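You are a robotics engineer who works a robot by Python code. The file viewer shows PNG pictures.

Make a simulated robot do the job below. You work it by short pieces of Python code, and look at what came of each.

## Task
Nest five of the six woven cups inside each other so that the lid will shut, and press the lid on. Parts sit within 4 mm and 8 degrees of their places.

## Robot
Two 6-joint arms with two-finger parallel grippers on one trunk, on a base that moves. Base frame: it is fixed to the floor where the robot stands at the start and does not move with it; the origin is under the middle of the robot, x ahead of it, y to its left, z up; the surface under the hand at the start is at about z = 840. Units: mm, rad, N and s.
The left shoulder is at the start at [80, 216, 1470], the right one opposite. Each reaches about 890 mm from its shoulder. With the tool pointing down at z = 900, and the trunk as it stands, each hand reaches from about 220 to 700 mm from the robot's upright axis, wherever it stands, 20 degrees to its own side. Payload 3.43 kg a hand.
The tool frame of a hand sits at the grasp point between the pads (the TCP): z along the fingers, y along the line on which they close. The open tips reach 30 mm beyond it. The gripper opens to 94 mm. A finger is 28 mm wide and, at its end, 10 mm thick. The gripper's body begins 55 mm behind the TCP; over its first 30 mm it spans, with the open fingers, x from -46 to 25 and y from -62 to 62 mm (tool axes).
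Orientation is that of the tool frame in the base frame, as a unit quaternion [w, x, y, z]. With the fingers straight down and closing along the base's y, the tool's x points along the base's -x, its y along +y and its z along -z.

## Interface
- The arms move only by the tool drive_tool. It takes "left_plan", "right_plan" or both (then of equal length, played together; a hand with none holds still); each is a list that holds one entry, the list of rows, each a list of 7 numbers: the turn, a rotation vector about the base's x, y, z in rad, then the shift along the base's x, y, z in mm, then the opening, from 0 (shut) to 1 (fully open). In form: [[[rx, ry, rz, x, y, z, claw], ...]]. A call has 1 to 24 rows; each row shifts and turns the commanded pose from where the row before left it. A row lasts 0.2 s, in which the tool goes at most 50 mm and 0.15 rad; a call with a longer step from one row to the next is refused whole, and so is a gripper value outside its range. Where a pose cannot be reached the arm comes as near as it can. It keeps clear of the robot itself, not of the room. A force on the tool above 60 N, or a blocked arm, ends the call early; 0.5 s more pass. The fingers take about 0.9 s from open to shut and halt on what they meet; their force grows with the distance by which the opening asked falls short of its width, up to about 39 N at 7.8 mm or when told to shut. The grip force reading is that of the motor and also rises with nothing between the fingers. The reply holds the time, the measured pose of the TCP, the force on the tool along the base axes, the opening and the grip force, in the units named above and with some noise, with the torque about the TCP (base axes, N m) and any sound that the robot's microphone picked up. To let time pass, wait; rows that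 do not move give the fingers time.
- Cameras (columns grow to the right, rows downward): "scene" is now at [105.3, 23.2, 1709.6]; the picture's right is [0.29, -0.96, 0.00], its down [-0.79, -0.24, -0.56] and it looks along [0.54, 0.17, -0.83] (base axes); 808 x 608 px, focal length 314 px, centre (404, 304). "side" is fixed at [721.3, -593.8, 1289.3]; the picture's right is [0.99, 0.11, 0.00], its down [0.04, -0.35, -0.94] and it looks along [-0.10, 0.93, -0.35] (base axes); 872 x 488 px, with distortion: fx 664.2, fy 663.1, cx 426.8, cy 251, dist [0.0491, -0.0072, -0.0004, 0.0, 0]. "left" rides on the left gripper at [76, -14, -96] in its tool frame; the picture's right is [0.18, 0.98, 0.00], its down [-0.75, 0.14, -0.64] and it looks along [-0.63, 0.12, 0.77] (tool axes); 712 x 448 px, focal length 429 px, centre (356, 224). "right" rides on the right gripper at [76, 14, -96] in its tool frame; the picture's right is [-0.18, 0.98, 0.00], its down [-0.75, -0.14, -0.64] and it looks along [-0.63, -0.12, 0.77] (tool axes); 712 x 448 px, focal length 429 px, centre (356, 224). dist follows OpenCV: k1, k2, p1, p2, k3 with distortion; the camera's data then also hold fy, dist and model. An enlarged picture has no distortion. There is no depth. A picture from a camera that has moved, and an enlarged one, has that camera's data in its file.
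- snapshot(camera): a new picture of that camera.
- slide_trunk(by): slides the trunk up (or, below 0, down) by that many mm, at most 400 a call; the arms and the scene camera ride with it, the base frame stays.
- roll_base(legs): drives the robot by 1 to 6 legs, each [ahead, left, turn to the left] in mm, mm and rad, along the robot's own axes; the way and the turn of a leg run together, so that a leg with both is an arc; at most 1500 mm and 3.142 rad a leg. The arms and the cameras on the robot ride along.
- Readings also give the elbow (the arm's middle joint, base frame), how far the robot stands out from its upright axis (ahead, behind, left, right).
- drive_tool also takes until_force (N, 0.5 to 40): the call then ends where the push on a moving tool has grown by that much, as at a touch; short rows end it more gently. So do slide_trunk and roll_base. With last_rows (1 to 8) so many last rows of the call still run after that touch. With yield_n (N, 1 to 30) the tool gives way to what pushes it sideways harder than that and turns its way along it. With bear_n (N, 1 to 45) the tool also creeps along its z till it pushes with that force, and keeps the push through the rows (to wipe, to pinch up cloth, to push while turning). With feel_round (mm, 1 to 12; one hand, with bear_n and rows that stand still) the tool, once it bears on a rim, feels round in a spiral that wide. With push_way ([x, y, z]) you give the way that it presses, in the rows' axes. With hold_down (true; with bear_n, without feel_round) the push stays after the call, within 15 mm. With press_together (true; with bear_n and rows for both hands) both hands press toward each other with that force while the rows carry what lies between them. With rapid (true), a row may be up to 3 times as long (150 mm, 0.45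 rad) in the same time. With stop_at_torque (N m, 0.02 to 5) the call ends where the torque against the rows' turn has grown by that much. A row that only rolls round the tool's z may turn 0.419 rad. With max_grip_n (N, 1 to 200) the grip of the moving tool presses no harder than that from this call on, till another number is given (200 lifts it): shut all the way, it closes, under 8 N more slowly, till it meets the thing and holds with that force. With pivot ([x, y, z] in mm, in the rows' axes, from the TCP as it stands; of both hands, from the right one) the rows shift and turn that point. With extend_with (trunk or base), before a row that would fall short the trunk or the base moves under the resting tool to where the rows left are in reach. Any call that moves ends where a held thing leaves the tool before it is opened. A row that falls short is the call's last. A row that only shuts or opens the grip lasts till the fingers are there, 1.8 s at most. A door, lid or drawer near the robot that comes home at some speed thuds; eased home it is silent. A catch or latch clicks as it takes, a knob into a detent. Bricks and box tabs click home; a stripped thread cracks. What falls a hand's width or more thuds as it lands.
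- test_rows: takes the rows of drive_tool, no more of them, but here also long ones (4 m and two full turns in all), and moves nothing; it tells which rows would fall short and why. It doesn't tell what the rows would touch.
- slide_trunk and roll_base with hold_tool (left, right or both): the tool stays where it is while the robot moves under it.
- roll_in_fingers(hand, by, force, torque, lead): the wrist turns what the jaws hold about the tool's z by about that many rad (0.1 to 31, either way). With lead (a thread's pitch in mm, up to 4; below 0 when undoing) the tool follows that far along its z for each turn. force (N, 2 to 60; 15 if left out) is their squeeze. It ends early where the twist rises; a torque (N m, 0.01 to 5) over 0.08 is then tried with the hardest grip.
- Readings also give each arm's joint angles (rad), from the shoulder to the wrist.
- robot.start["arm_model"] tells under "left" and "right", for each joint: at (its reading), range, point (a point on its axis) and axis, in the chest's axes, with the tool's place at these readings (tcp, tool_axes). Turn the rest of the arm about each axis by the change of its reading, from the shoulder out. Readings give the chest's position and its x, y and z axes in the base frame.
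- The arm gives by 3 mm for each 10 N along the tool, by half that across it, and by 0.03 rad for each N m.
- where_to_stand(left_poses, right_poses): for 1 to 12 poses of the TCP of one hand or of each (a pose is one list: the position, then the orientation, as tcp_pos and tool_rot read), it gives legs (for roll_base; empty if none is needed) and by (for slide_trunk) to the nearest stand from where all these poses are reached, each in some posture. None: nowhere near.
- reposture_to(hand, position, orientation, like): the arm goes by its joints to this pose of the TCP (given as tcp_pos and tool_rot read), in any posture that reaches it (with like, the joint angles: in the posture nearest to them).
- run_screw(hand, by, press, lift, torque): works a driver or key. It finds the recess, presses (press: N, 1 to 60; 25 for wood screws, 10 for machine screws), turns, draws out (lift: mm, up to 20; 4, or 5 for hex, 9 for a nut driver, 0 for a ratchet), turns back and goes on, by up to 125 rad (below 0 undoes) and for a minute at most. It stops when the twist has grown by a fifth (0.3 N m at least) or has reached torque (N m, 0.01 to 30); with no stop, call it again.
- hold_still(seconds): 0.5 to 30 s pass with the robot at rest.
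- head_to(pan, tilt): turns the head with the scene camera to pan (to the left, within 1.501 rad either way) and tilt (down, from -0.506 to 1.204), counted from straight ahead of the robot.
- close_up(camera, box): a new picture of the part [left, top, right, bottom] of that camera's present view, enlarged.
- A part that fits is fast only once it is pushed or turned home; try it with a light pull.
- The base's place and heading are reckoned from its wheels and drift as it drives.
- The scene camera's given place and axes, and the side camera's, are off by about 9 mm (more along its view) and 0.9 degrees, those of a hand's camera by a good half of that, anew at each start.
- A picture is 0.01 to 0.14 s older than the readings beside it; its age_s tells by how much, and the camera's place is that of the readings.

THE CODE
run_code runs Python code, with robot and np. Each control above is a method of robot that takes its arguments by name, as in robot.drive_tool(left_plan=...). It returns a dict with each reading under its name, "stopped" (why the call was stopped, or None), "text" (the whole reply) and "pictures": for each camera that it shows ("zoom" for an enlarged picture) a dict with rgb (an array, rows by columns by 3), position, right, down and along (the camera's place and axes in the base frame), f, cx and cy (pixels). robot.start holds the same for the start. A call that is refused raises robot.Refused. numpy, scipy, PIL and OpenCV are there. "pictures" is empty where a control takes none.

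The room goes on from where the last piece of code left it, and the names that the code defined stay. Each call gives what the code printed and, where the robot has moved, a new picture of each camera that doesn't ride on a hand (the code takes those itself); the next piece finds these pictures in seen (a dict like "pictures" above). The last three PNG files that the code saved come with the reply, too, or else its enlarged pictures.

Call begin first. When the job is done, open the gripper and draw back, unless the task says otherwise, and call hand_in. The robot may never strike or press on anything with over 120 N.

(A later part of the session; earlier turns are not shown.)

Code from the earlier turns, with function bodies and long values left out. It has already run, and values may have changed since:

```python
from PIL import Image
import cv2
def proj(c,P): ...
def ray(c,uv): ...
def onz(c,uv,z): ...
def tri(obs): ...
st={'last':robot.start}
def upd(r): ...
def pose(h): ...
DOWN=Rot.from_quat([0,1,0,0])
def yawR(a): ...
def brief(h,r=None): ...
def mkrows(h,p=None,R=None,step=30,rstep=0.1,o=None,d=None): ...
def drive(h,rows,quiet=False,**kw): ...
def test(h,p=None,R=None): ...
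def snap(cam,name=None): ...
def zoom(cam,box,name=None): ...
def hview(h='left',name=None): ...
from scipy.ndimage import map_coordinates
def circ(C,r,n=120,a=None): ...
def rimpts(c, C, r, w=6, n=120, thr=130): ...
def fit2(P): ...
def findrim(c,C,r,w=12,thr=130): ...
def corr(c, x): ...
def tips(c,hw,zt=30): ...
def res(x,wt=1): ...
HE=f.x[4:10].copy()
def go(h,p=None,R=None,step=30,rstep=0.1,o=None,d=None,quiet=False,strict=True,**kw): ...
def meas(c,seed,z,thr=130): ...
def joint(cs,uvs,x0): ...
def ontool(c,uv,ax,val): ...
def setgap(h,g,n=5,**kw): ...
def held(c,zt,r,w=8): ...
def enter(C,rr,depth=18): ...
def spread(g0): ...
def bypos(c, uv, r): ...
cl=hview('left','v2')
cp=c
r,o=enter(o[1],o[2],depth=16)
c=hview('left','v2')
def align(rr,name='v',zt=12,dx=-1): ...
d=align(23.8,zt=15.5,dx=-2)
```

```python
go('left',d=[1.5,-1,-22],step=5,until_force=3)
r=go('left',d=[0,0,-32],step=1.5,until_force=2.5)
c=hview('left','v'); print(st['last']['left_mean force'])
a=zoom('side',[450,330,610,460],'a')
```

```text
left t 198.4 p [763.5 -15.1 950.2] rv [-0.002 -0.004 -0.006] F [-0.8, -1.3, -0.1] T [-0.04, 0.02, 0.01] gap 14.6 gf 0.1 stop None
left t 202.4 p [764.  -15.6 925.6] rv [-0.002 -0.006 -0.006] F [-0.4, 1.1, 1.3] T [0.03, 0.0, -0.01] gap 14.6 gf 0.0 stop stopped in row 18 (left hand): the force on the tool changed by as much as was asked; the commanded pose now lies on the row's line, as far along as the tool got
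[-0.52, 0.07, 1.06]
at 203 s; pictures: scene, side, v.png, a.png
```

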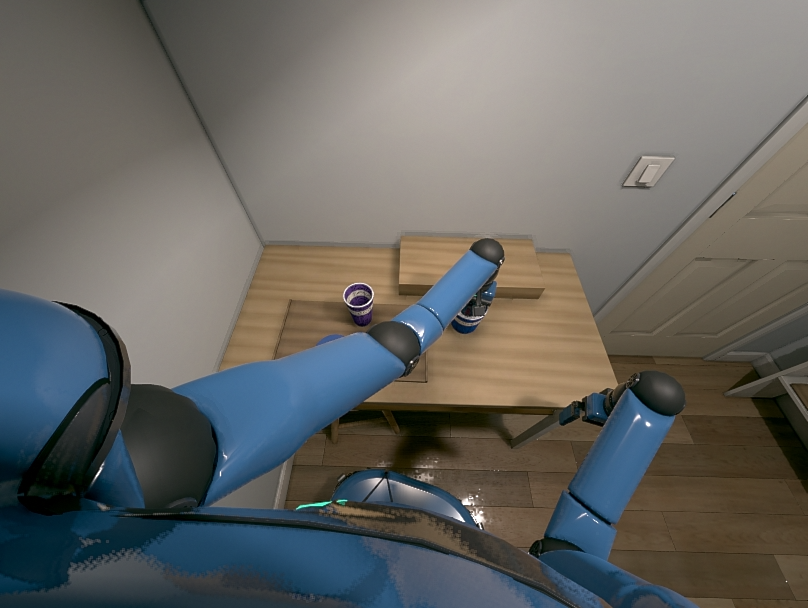

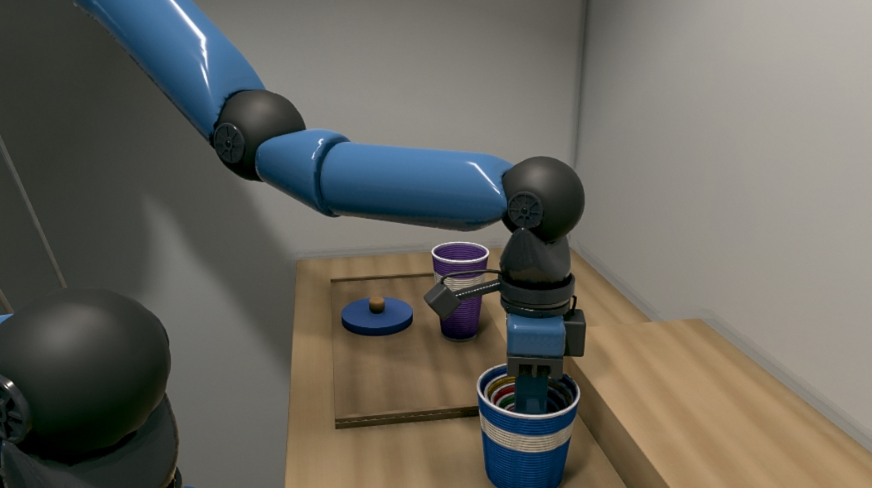

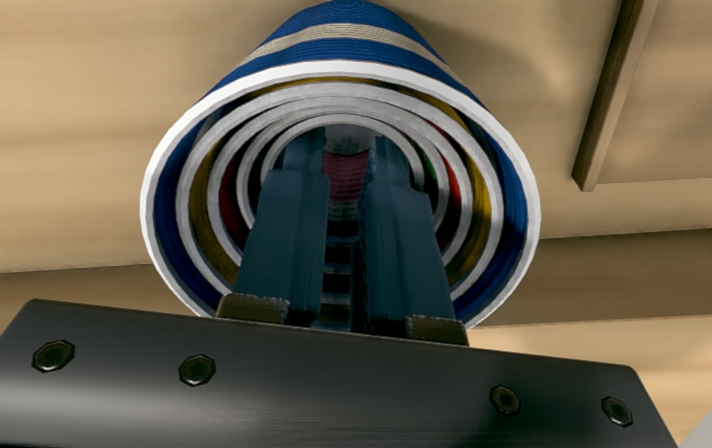

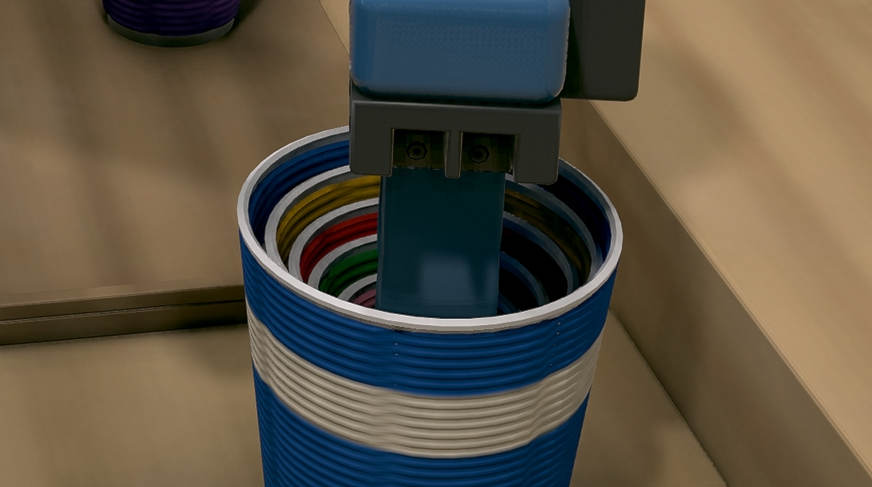

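```python
setgap('left',0,n=6)
go('left',d=[0,0,25],step=4)
go('left',d=[0,0,45],step=8)
setgap('left',94,n=6)
go('left',[752,-17,997],DOWN)
c1=hview('left','v1'); z1=zoom('left',[190,0,510,250],'z1')
go('left',[757,-20,997],yawR(-1.3))
c2=hview('left','v2')
for c in (c1,c2):
    for nm,rr,z in (('blue',47.3,941.3),('yellow',41.0,933.7),('red',35.0,926),('green',29.4,918.5),('pink',23.6,911)):
        cc=corr(c,HE); uv=rimpts(cc,[761.5,-17,z],rr,w=3.2,thr=110)
        if len(uv)>12:
            x,e=fit2(onz(cc,uv,z)); print(nm,x.round(1),round(e,2),len(uv))
```

```text
left t 205.1 p [763.8 -18.  925.7] rv [-0.002 -0.004 -0.006] F [-0.1, -0.4, -0.3] T [0.01, -0.03, -0.01] gap 0.0 gf 30.7 stop None
left t 206.8 p [763.9 -17.  951.6] rv [-0.002 -0.006 -0.006] F [-0.2, 0.0, 0.3] T [0.0, 0.01, -0.01] gap 0.0 gf 30.0 stop None
left t 208.4 p [763.4 -18.1 998.3] rv [-0.002 -0.006 -0.006] F [-0.6, 0.0, 0.3] T [0.03, 0.02, 0.01] gap 0.0 gf 30.3 stop None
left t 210.7 p [763.5 -17.9 998.3] rv [-0.002 -0.004 -0.006] F [-0.4, -0.1, 0.8] T [0.01, -0.02, -0.03] gap 93.5 gf 0.0 stop None
left t 211.5 p [751.8 -17.3 996.1] rv [0.004 0.    0.   ] F [-0.1, -0.3, -0.1] T [-0.02, 0.0, 0.0] gap 93.5 gf 0.1 stop None
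left t 215.2 p [757.2 -19.  997.2] rv [ 0.002  0.002 -1.304] F [0.4, -0.5, -0.1] T [-0.04, 0.02, 0.03] gap 93.5 gf 0.0 stop None
blue [762.2 -17.1  47.7] 0.15 116
yellow [763.2 -17.6  41.2] 0.19 52
red [763.8 -17.5  35. ] 1.36 31
green [761.8 -17.9  30.3] 0.99 58
pink [759.2 -17.7  22.9] 1.15 42
blue [761.2 -17.8  47.2] 0.17 88
yellow [762.7 -18.1  40.7] 0.2 100
red [763.1 -18.4  34.8] 0.15 113
green [762.2 -17.8  29. ] 0.61 116
pink [762.1 -17.5  23.6] 1.29 104
at 216 s; pictures: scene, side, v1.png, z1.png, v2.png
```

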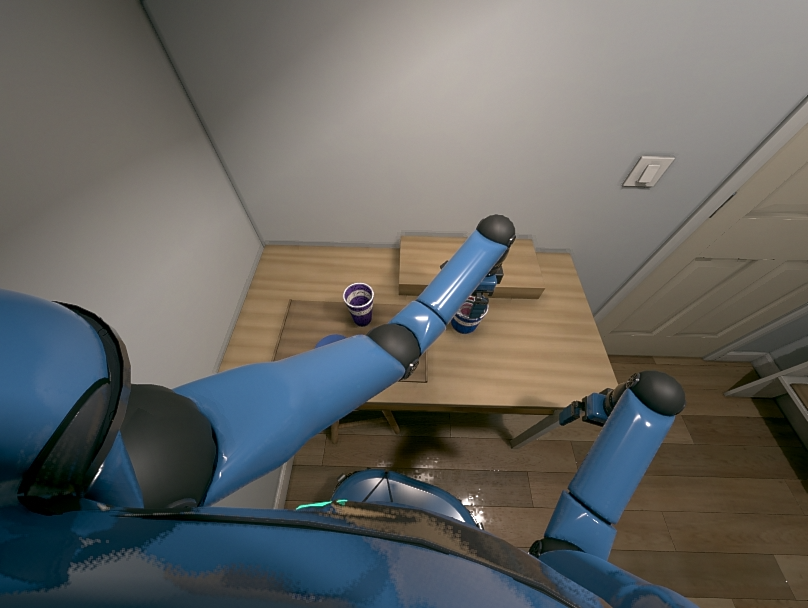

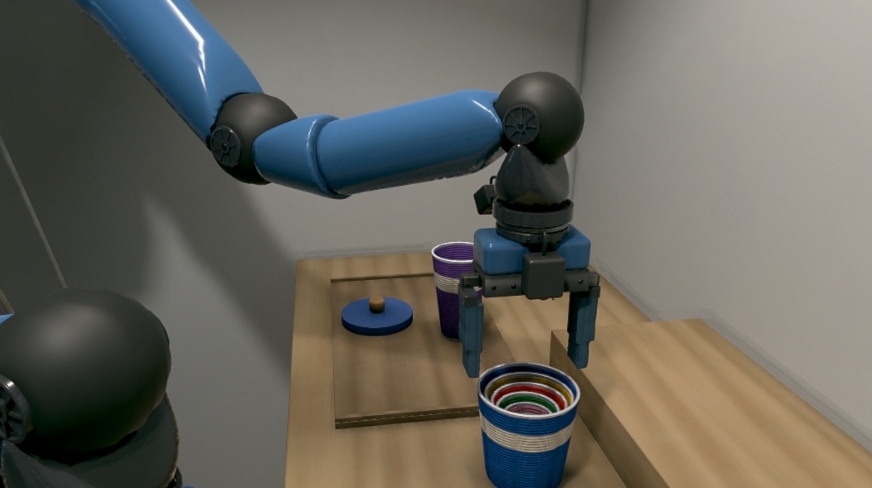

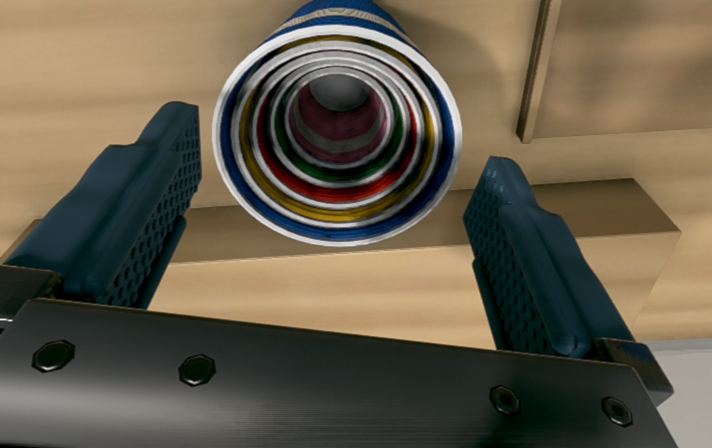

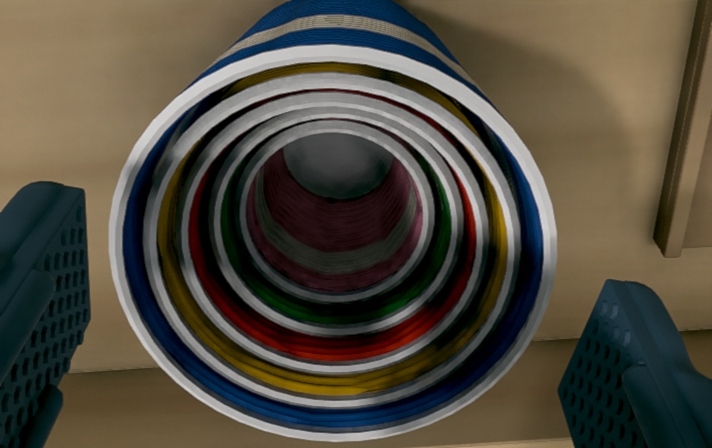

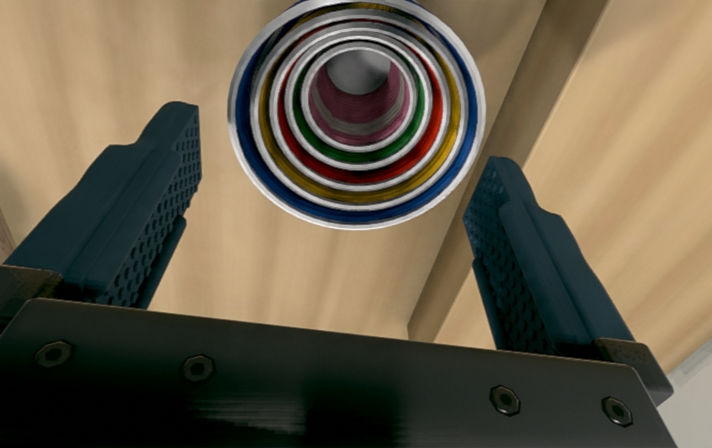

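```python
go('left',[757,-17,1000],DOWN,o=0.5)
r=upd(robot.slide_trunk(by=70)); brief('left')
go('left',[620,70,1005],DOWN)
go('left',[556,220,975],DOWN)
go('left',[535,305,960],DOWN)
l1=hview('left','v1')
go('left',[551,305,935],DOWN,step=10)
l2=hview('left','v2')
a=zoom('side',[320,250,440,345],'a')
```

```text
left t 218.6 p [756.1 -15.7 999.1] rv [ 0.004  0.    -0.002] F [0.3, -0.4, -0.6] T [-0.02, 0.0, 0.01] gap 46.9 gf 0.0 stop None
left t 220.0 p [ 756.4  -16.3 1068.4] rv [ 0.004  0.    -0.004] F [0.6, 0.2, 0.7] T [-0.01, 0.03, 0.02] gap 46.9 gf 0.0 stop None
left t 221.8 p [ 622.3   70.3 1006.2] rv [-0.004 -0.004  0.004] F [0.4, -1.0, -0.5] T [-0.02, 0.0, 0.01] gap 46.9 gf 0.1 stop None
left t 223.5 p [553.3 219.6 975.9] rv [-0.004  0.004  0.004] F [-0.2, -0.5, -0.6] T [0.04, 0.0, -0.02] gap 46.9 gf 0.0 stop None
left t 224.6 p [536.8 307.2 959. ] rv [ 0.    -0.004 -0.004] F [-0.1, 0.1, 0.1] T [0.03, 0.0, 0.03] gap 46.9 gf 0.1 stop None
left t 226.2 p [551.9 304.5 934.2] rv [0.004 0.002 0.006] F [0.8, 0.4, 0.2] T [-0.03, -0.01, -0.02] gap 46.9 gf 0.0 stop None
at 227 s; pictures: scene, side, v1.png, v2.png, a.png
```

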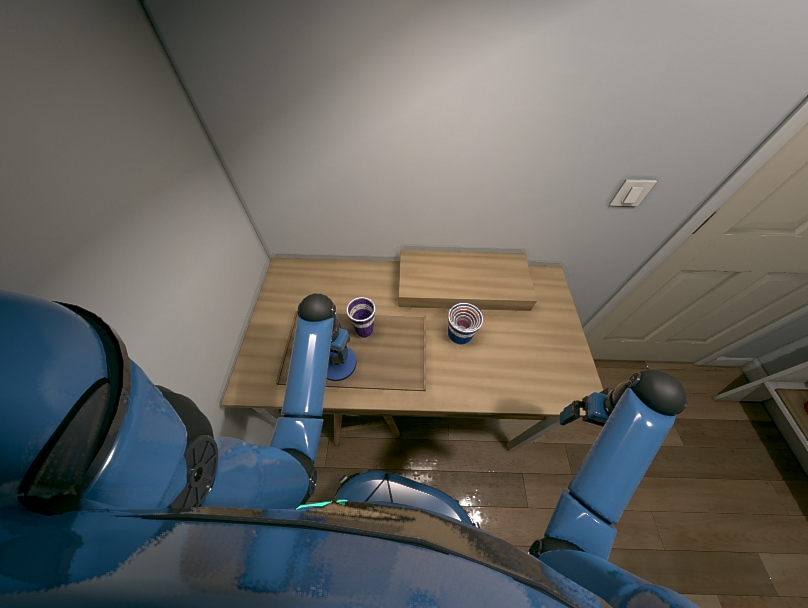

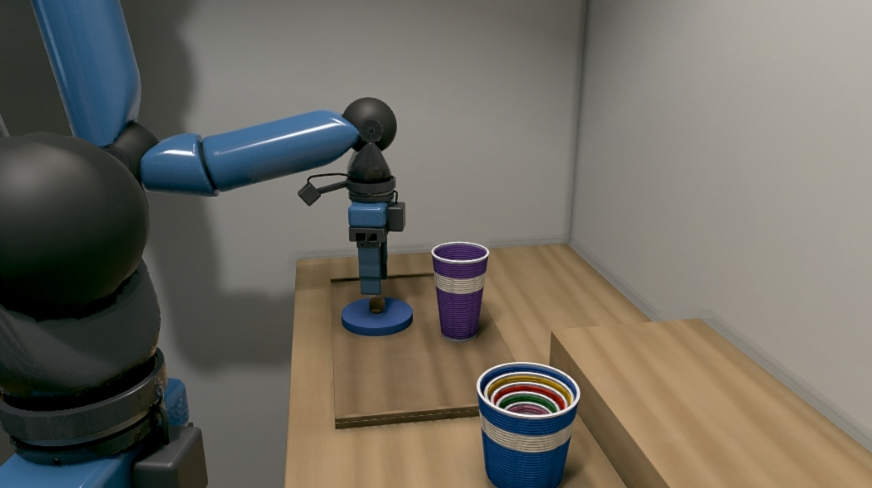

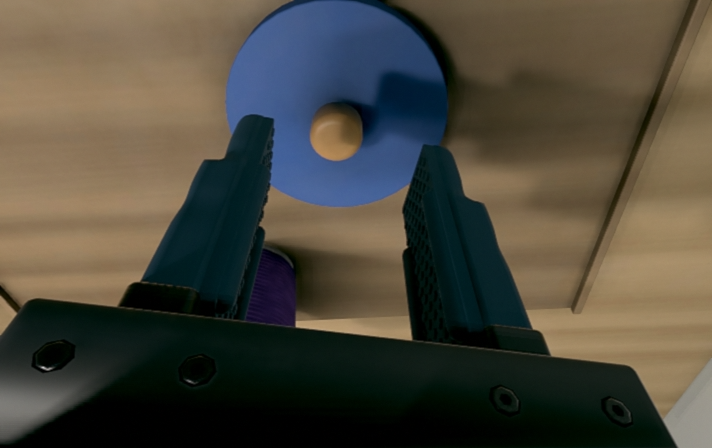

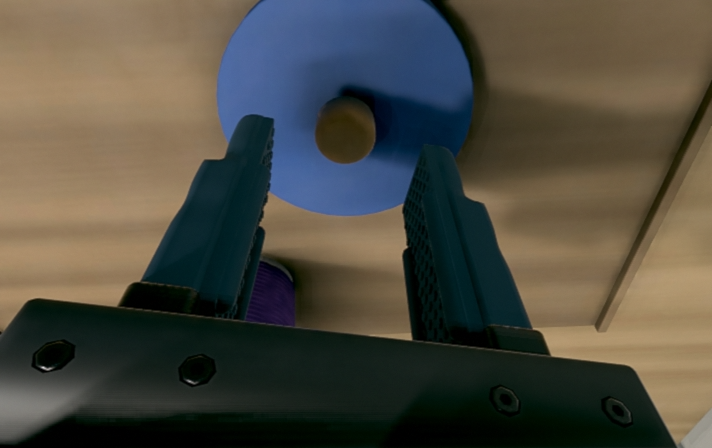

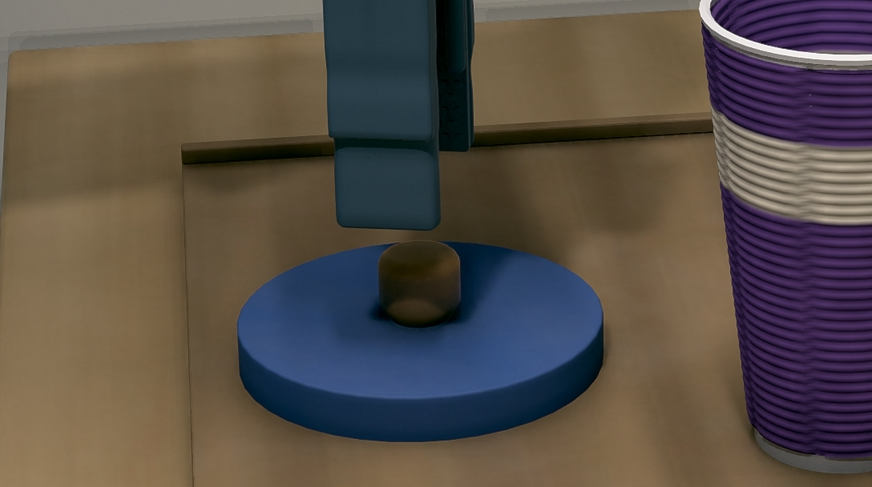

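```python
def lidpts(c,C,r,w=6,n=180,far=True):
    # outer edge of the blue top face, on the side facing away from the camera
    rgb=c['rgb'].astype(float); im=(rgb[...,2]-rgb[...,0])
    out=[]; s=np.linspace(-w,w,int(w*20)+1)
    for t in np.linspace(0,2*np.pi,n,endpoint=False):
        u=np.array([np.cos(t),np.sin(t),0])
        if far and (c['position']-(np.array(C)+r*u))@u>-3: continue
        uv=proj(c,np.array(C)[None]+(r+s)[:,None]*u)
        if not((uv[:,0]>1)&(uv[:,0]<im.shape[1]-2)&(uv[:,1]>1)&(uv[:,1]<im.shape[0]-2)).all(): continue
        v=map_coordinates(im,[uv[:,1]-.5,uv[:,0]-.5],order=1)
        if v[0]<35 or v[-1]>-10: continue
        lv=(v[:10].mean()+v[-10:].mean())/2; i=np.argmax(v<lv); out.append(uv[i])
    return np.array(out).reshape(-1,2)
cs=[cl,cp,l1,l2]; uvs=[]
for c in cs:
    cc=corr(c,HE); uv=lidpts(cc,[555,305,868],52,w=8); x,e=fit2(onz(cc,uv,868))
    uv=lidpts(cc,[x[0],x[1],868],x[2],w=3); x,e=fit2(onz(cc,uv,868)); print(x.round(1),round(e,2),len(uv)); uvs.append(uv)
LID,e=joint(cs,uvs,[555,305,868,52]); print(LID,e)
print(tri([(corr(cl,HE),(346,92)),(corr(cp,HE),(130,154)),(corr(l1,HE),(335,136)),(corr(l2,HE),(345,135))]))
dd=(np.array([555,305,868])-a['position'])@a['along']; s=dd/a['f']
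print('side: lid dia',367*s,'skirt',43*s/0.9,'knob dia',82*s,'knob h',48*s/0.9)
```

```text
[551.5 304.8  51.2] 0.15 104
[551.  307.1  51.3] 0.14 108
[549.5 304.1  50.5] 0.13 83
[549.  303.9  50.5] 0.13 90
[552.87 304.6  862.91  52.35] 0.98
(array([553.31922294, 304.58839334, 877.34330524]), [1.3312314228835387, 0.9969251142660788, 0.8728039578547376, 1.5115042472097666])
side: lid dia 107.9692064119894 skirt 14.055936650667709 knob dia 24.123909879518067 knob h 15.69034788911744
at 227 s; pictures: none, as the robot has not moved
```

```python
go('left',[553,304.8,912],DOWN,step=6,o=38/94)
r=go('left',d=[0,0,-26],step=1.2,until_force=2.5)
c=hview('left','v')
cc=corr(c,HE); uv=lidpts(cc,[552.5,304.6,863],52.3,w=4); print(fit2(onz(cc,uv,863)),len(uv),c['tcp'])
a=zoom('side',[320,250,440,345],'a')
```

```text
left t 227.7 p [553.1 304.4 912.4] rv [-0.004 -0.002 -0.004] F [0.6, 0.3, 0.3] T [-0.01, 0.0, -0.04] gap 38.1 gf 0.1 stop None
left t 231.7 p [551.2 302.  893.6] rv [-0.002 -0.002 -0.004] F [-0.6, 0.2, 0.2] T [0.02, 0.0, 0.0] gap 38.1 gf 0.1 stop stopped in row 18 (left hand): the force on the tool changed by as much as was asked; the commanded pose now lies on the row's line, as far along as the tool got
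(array([551.53824021, 304.86672315,  51.31339538]), np.float64(0.1458386887093179)) 78 [551.2 302.  893.6]
at 232 s; pictures: scene, side, v.png, a.png
```

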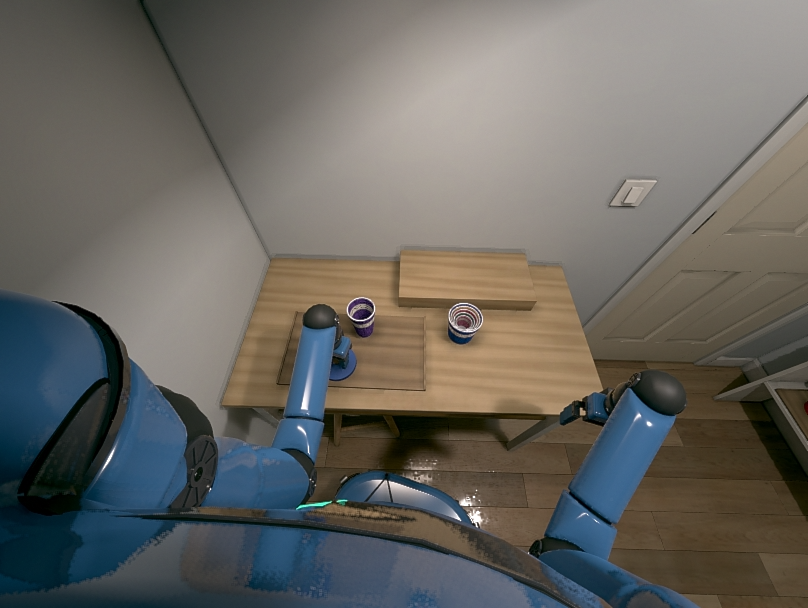

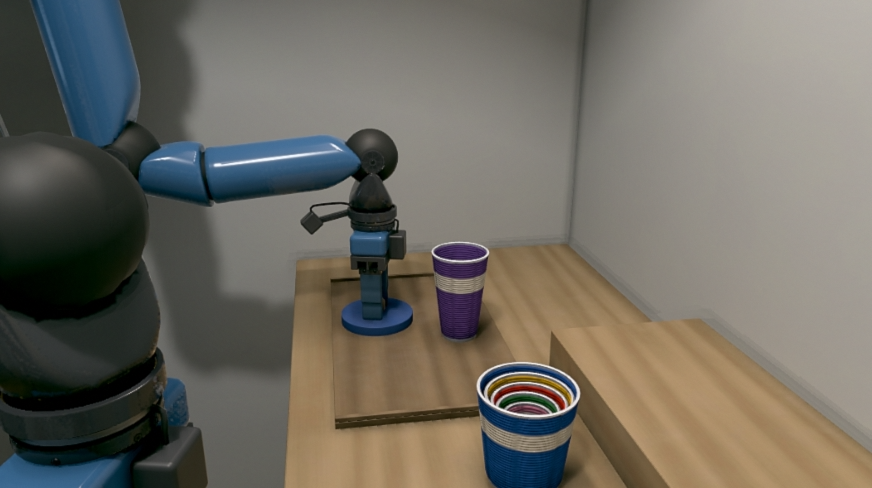

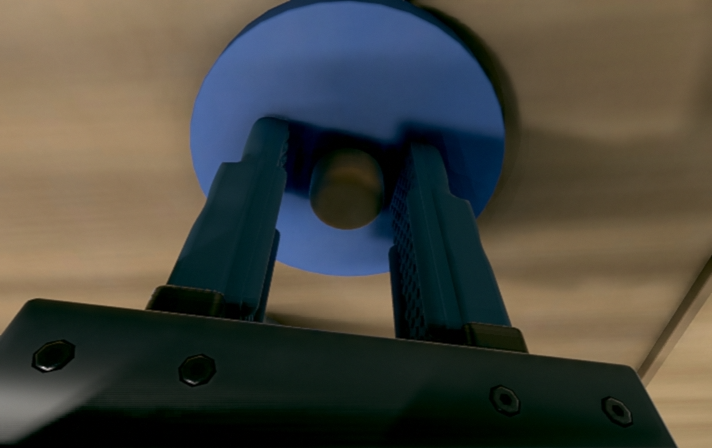

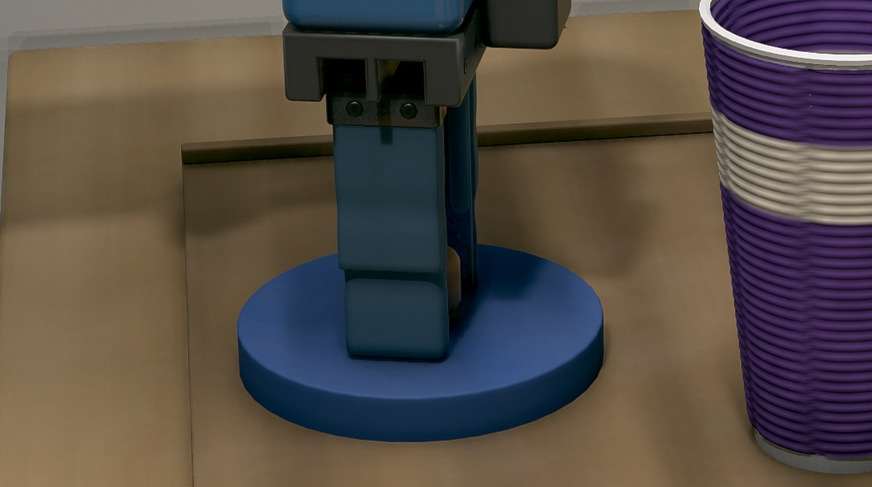

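```python
go('left',d=[1.5,1.5,0.8])
r=drive('left',[[0,0,0,0,0,0,0.0]]*6,max_grip_n=28)
c0=hview('left'); print(st['last']['left_mean force'])
go('left',d=[0,0,20],step=4)
r=upd(robot.hold_still(seconds=1)); print(r['left_mean force'])
c=hview('left','v')
for cq in (c0,c):
    zt=cq['tcp'][2]-31
    cc=corr(cq,HE); uv=lidpts(cc,[cq['tcp'][0],cq['tcp'][1],zt],51.5,w=5); print(fit2(onz(cc,uv,zt)),len(uv),cq['tcp'])
a=zoom('side',[320,250,440,345],'a')
```

```text
left t 232.7 p [553.5 303.9 893.3] rv [-0.004 -0.002 -0.004] F [-0.3, -0.2, -0.1] T [0.02, 0.0, -0.03] gap 38.1 gf 0.1 stop None
left t 235.1 p [553.7 303.8 893.7] rv [-0.004 -0.002 -0.004] F [0.0, 1.1, 1.2] T [-0.03, 0.02, -0.01] gap 22.4 gf 23.1 stop None
[-0.06, -0.03, -0.29]
left t 236.9 p [555.  305.2 914.5] rv [-0.004 -0.002 -0.004] F [0.4, 0.0, 0.6] T [0.03, 0.01, -0.01] gap 22.4 gf 23.5 stop None
[-0.09, -0.17, -0.2]
(array([552.77076725, 305.92431854,  52.31724275]), np.float64(0.1311893880509348)) 83 [553.6 303.8 893.7]
(array([551.68319314, 303.8083056 ,  51.29290119]), np.float64(0.8662089152646458)) 85 [555.1 305.2 914.2]
at 238 s; pictures: scene, side, v.png, a.png
```

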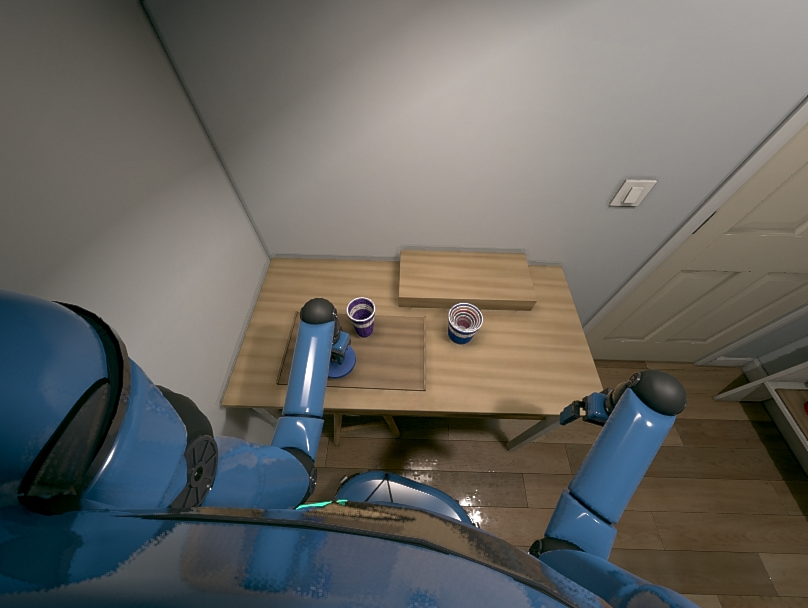

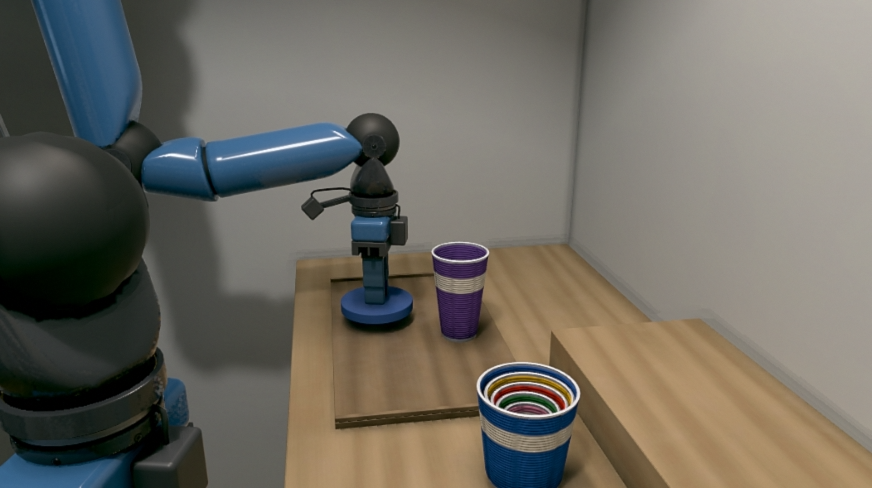

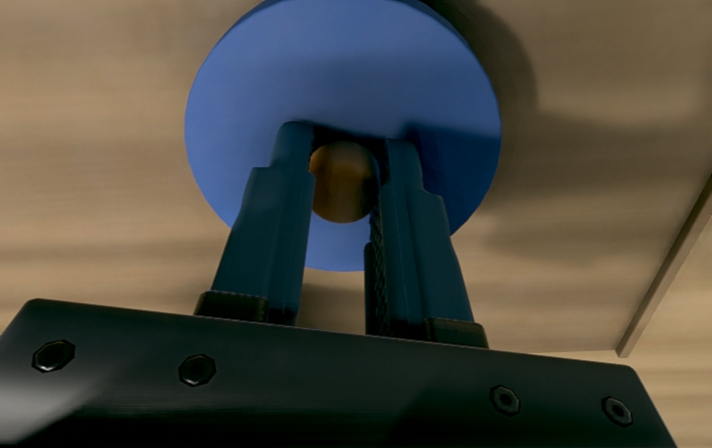

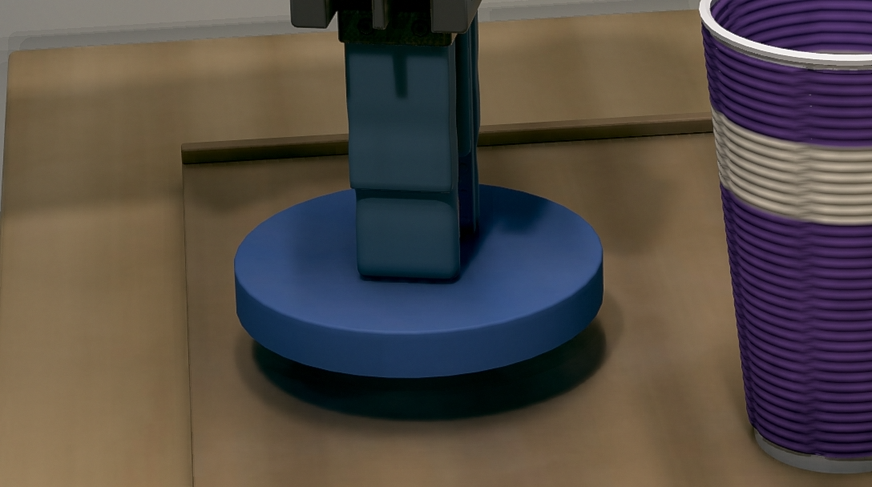

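```python
go('left',[552,300,965],DOWN,step=10)
go('left',[560,195,980],DOWN,step=16)
go('left',[630,45,1018],DOWN,step=16)
go('left',[700,-10,1045],DOWN,step=16)
go('left',[763.5,-17,1050],DOWN,step=16)
ch=hview('left','v')
ob=findrim(corr(ch,HE),[761.5,-17,941.3],47.5,w=4); print(ob[1:] if ob else None)
r=upd(robot.slide_trunk(by=-45,until_force=3)); brief('left')
upd(robot.hold_still(seconds=0.5))
a=zoom('side',[450,325,610,455],'a')
uv=proj(snap('scene'),[762,-17,945])[0]; print(uv)
b=zoom('scene',[uv[0]-67,uv[1]-50,uv[0]+67,uv[1]+50],'b')
```

```text
left t 239.9 p [549.3 298.5 965.7] rv [-0.004 -0.002 -0.004] F [0.7, 0.2, -0.2] T [-0.02, 0.03, 0.04] gap 22.4 gf 22.5 stop None
left t 241.7 p [562.8 194.7 979.7] rv [0.006 0.004 0.006] F [0.2, -0.2, 0.1] T [0.0, 0.01, 0.0] gap 22.4 gf 23.6 stop None
left t 244.4 p [ 628.2   45.2 1018. ] rv [-0.002  0.004 -0.002] F [0.5, 1.6, -1.0] T [-0.01, -0.04, -0.01] gap 22.4 gf 23.0 stop None
left t 246.2 p [ 698.8   -8.3 1045. ] rv [ 0.    -0.006 -0.002] F [0.1, -0.2, -0.7] T [-0.01, 0.04, 0.03] gap 22.4 gf 22.6 stop None
left t 247.5 p [ 766.   -17.6 1049.6] rv [ 0.004 -0.002  0.008] F [-0.8, 0.4, -0.1] T [0.01, 0.01, 0.0] gap 22.4 gf 23.0 stop None
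None
left t 251.4 p [ 763.7  -17.9 1004.4] rv [ 0.004 -0.002  0.008] F [-0.2, 0.0, -0.9] T [0.01, 0.01, -0.03] gap 22.4 gf 23.3 stop None
[472.25047079 306.96054631]
at 252 s; pictures: scene, side, v.png, a.png, b.png
```

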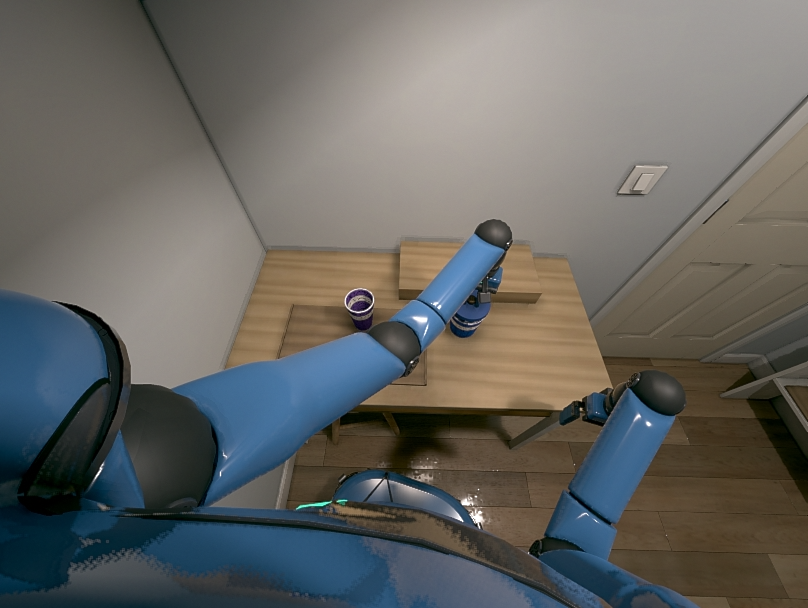

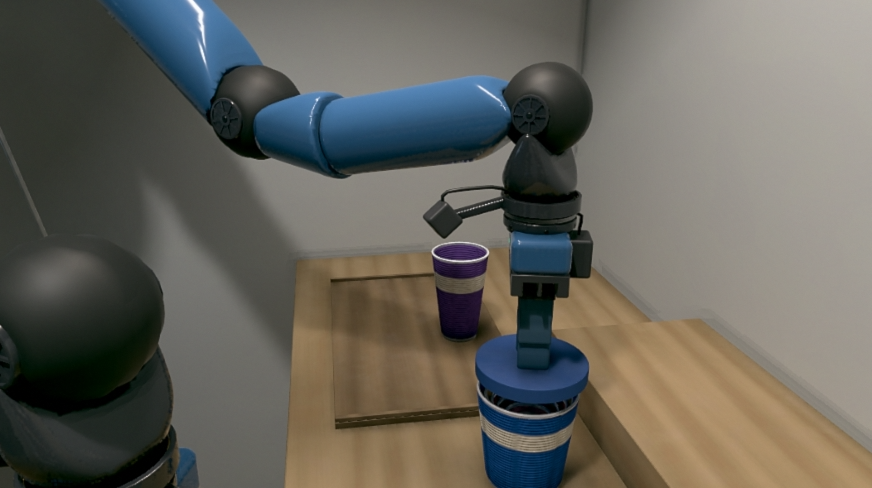

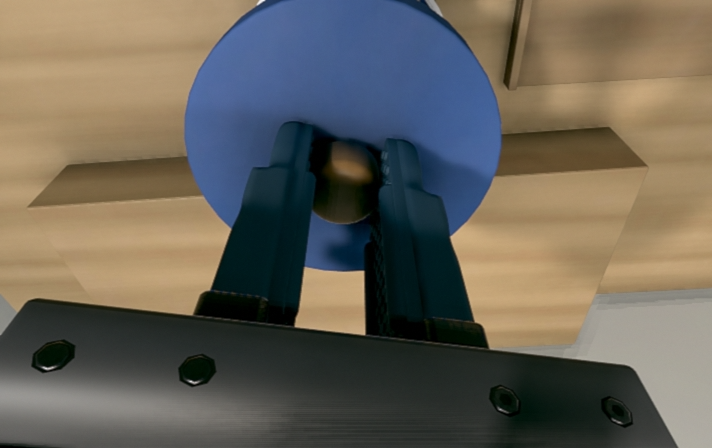

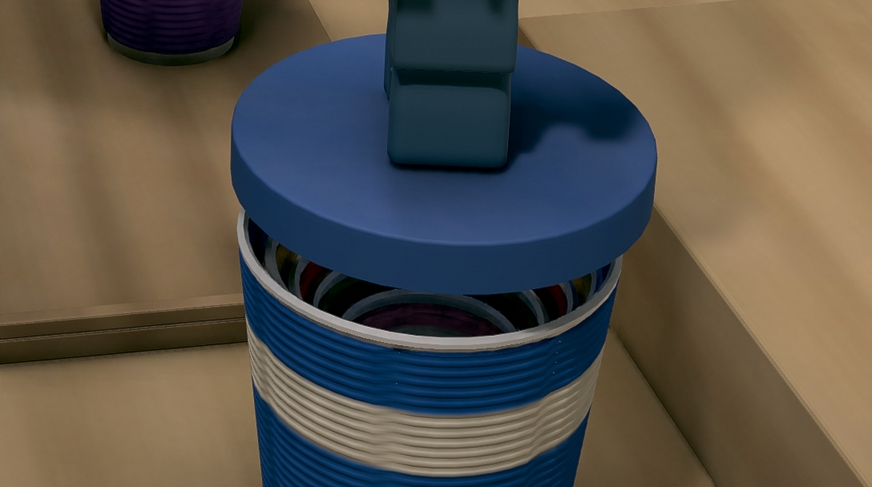

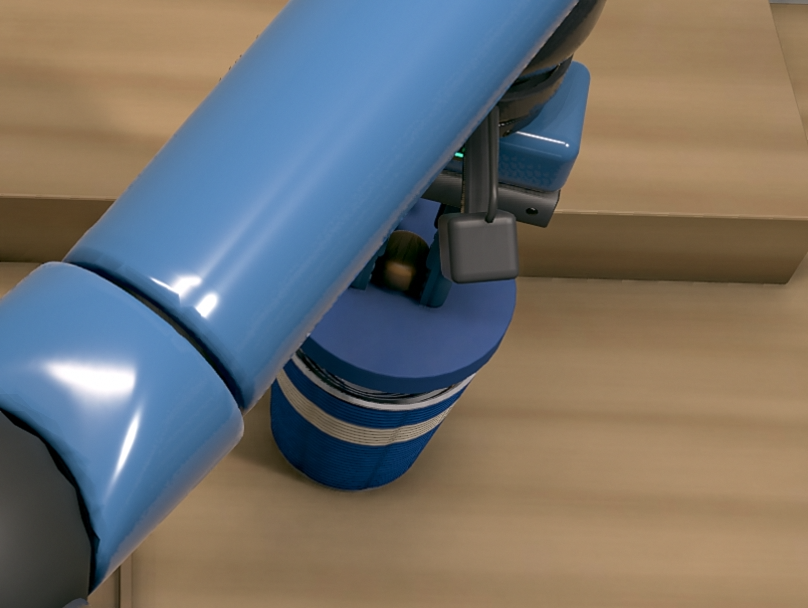

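```python
from scipy.ndimage import gaussian_filter
def edgepts(c,C,r,angs,w=2.0,minstep=6):
    rgb=gaussian_filter(c['rgb'].astype(float),(0.8,0.8,0)); out=[]; s=np.linspace(-w,w,41)
    for t in np.radians(angs):
        vs=[]
        for dt in (-0.015,0,0.015):
            u=np.array([np.cos(t+dt),np.sin(t+dt),0]); uv=proj(c,np.array(C)[None]+(r+s)[:,None]*u)
            vs.append(np.stack([map_coordinates(rgb[...,k],[uv[:,1]-.5,uv[:,0]-.5],order=1) for k in range(3)],1))
        v=np.mean(vs,0); g=np.linalg.norm(v[4:]-v[:-4],axis=1); i=g.argmax()
        if g[i]<minstep*0.3: continue
        u=np.array([np.cos(t),np.sin(t),0]); out.append(proj(c,np.array(C)+(r+s[i+2])*u)[0])
    return np.array(out)
def draw(c,pts,name,k=1.5):
    im=cv2.resize(c['rgb'].copy(),None,fx=k,fy=k,interpolation=cv2.INTER_CUBIC)
    for P,col in pts:
        for u,v in P: cv2.circle(im,(int(u*k),int(v*k)),1,col,-1)
    Image.fromarray(im).save(name+'.png')
def refine(c,seed,z,angs,kind,r0=None):
    x,_=fit2(onz(c,seed,z))
    for it in range(2):
        if kind=='rim':
            uv=rimpts(c,[x[0],x[1],z],x[2],w=3,n=180,thr=70); P=onz(c,uv,z); an=np.degrees(np.arctan2(P[:,1]-x[1],P[:,0]-x[0]))%360
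            uv=uv[(an>angs[0])&(an<angs[1])]
        else: uv=edgepts(c,[x[0],x[1],z],x[2],angs)
        x,e=fit2(onz(c,uv,z))
    print(kind,x.round(2),round(e,2),len(uv)); return uv,x
rs,xs=refine(a,[(243,222),(262,275),(330,322),(450,343),(560,322),(617,268)],941.3,(180,355),'rim')
ls,_=refine(a,[(232,128),(300,53),(380,34),(600,78),(657,152),(560,234),(450,245),(300,205)],974,list(range(-250,55,3)),'lid')
rc,xc=refine(b,[(297,356),(320,381),(350,398),(395,407),(440,397),(470,380)],941.3,(120,235),'rim')
lc,_=refine(b,[(311,337),(345,365),(400,378),(460,364),(500,332),(515,290)],974,list(range(135,285,3)),'lid')
draw(a,[(rs,(255,0,0)),(ls,(0,255,0))],'a'); draw(b,[(rc,(255,0,0)),(lc,(0,255,0))],'b')
```

```text
rim [759.52 -30.    48.44] 0.5 78
lid [760.98 -34.49  52.8 ] 0.38 102
rim [754.19  -8.86  47.94] 0.11 52
lid [753.8  -10.04  51.84] 0.43 49
at 252 s; pictures: a.png, b.png
```

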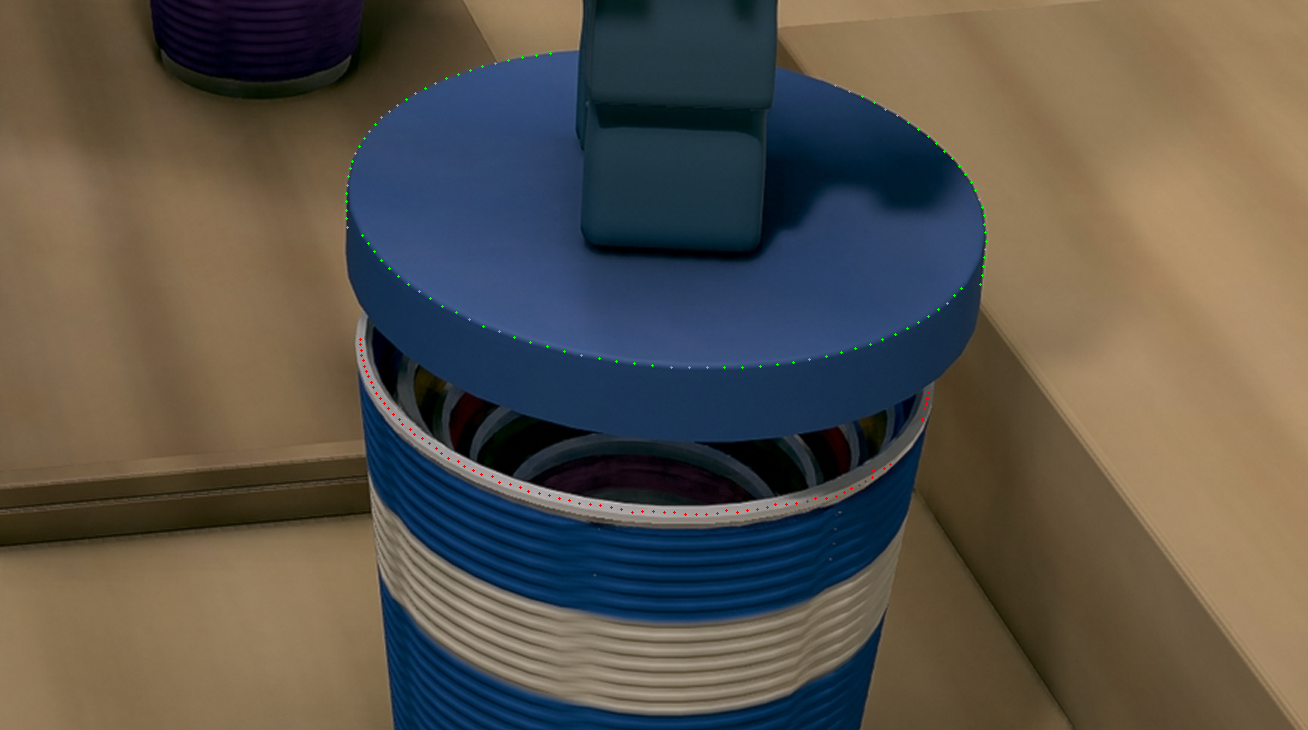

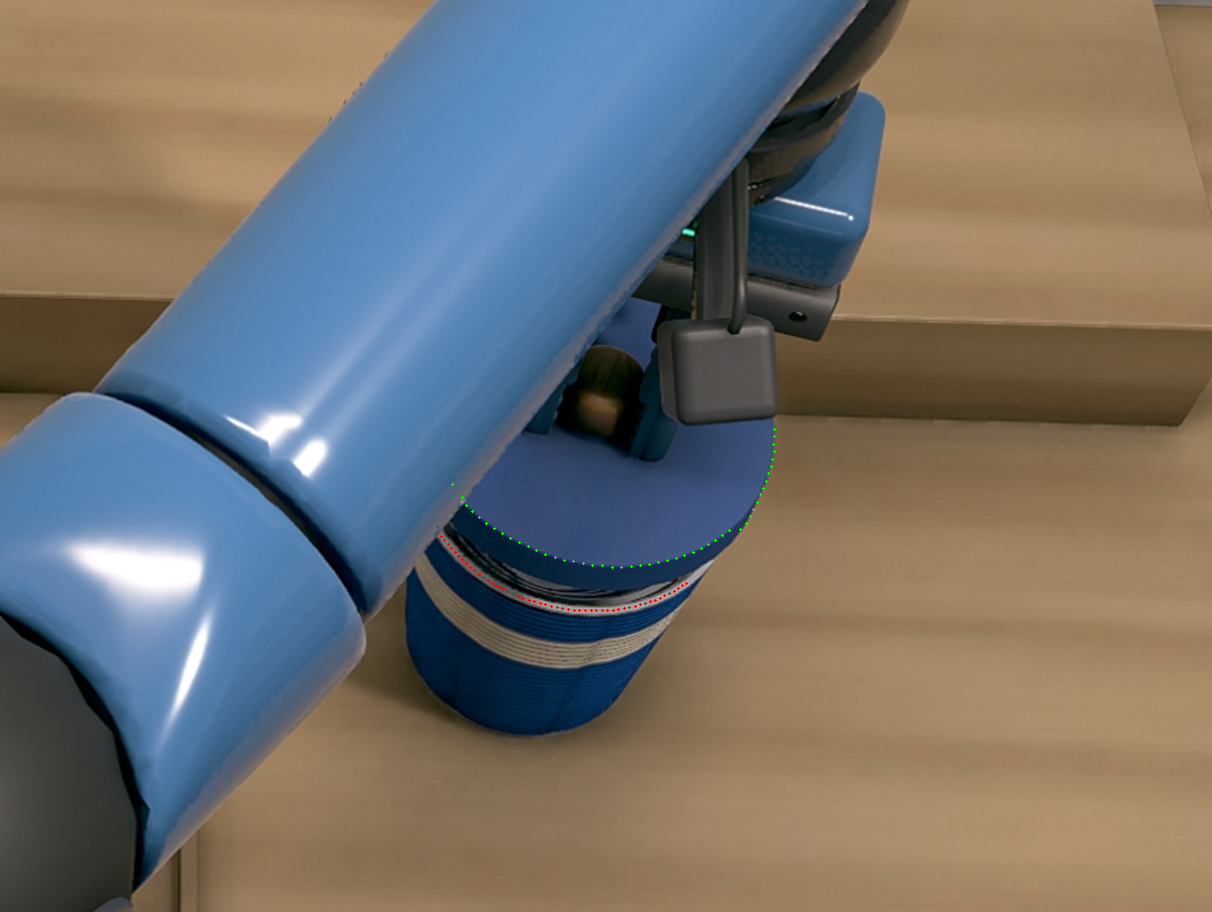

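```python
go('left',d=[-1.5,1.3,-12],step=2,until_force=2.5)
def lidcheck(dz):
    upd(robot.hold_still(seconds=0.5)); brief('left')
    a=zoom('side',[450,325,610,455],'a'); b=zoom('scene',[405,257,539,357],'b')
    out=[]
    for c,x0,uvr,angs in ((a,xs,rs,list(range(-250,55,3))),(b,xc,rc,list(range(140,285,3)))):
        z=941.3+dz; x=np.array([x0[0],x0[1],x0[2]+4.2])
        for w in (3.5,2,1.5):
            uv=edgepts(c,[x[0],x[1],z],x[2],angs,w=w); x,e=fit2(onz(c,uv,z))
        print('lid',x.round(2),round(e,2),'rel',(x[:2]-x0[:2]).round(2)); out.append((c,uv,x0))
    A=[];B=[]
    for c,uv,x0 in out:
        x,_=fit2(onz(c,uv,941.3+dz)); g=(x[:2]-c['position'][:2])/(c['position'][2]-941.3-dz)
        for k in range(2):
            row=[0,0,g[k]]; row[k]=1; A.append(row); B.append(x[k]-x0[k])
    s=np.linalg.lstsq(np.array(A),np.array(B),rcond=None)[0]
    print('dx,dy',s[:2].round(2),'dz',round(dz+s[2],2),'res',(np.array(A)@s-B).round(2))
    draw(a,[(rs,(255,0,0)),(out[0][1],(0,255,0))],'a',1.2); draw(b,[(rc,(255,0,0)),(out[1][1],(0,255,0))],'b',1.2)
    return s
s=lidcheck(18.5)
```

```text
left t 253.8 p [762.  -15.5 992.2] rv [ 0.004 -0.002  0.008] F [-0.1, -0.6, 0.1] T [0.03, 0.0, -0.01] gap 22.4 gf 23.4 stop None
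left t 254.3 p [762.  -15.6 992.2] rv [ 0.004 -0.002  0.008] F [-0.4, 0.0, 0.0] T [0.01, -0.02, -0.04] gap 22.4 gf 23.1 stop None
lid [760.51 -29.54  53.12] 0.26 rel [0.99 0.46]
lid [754.91  -8.44  52.3 ] 0.33 rel [0.72 0.42]
dx,dy [0.87 0.46] dz 18.48 res [-0.13 -0.04  0.13  0.04]
at 254 s; pictures: scene, side, a.png, b.png
```

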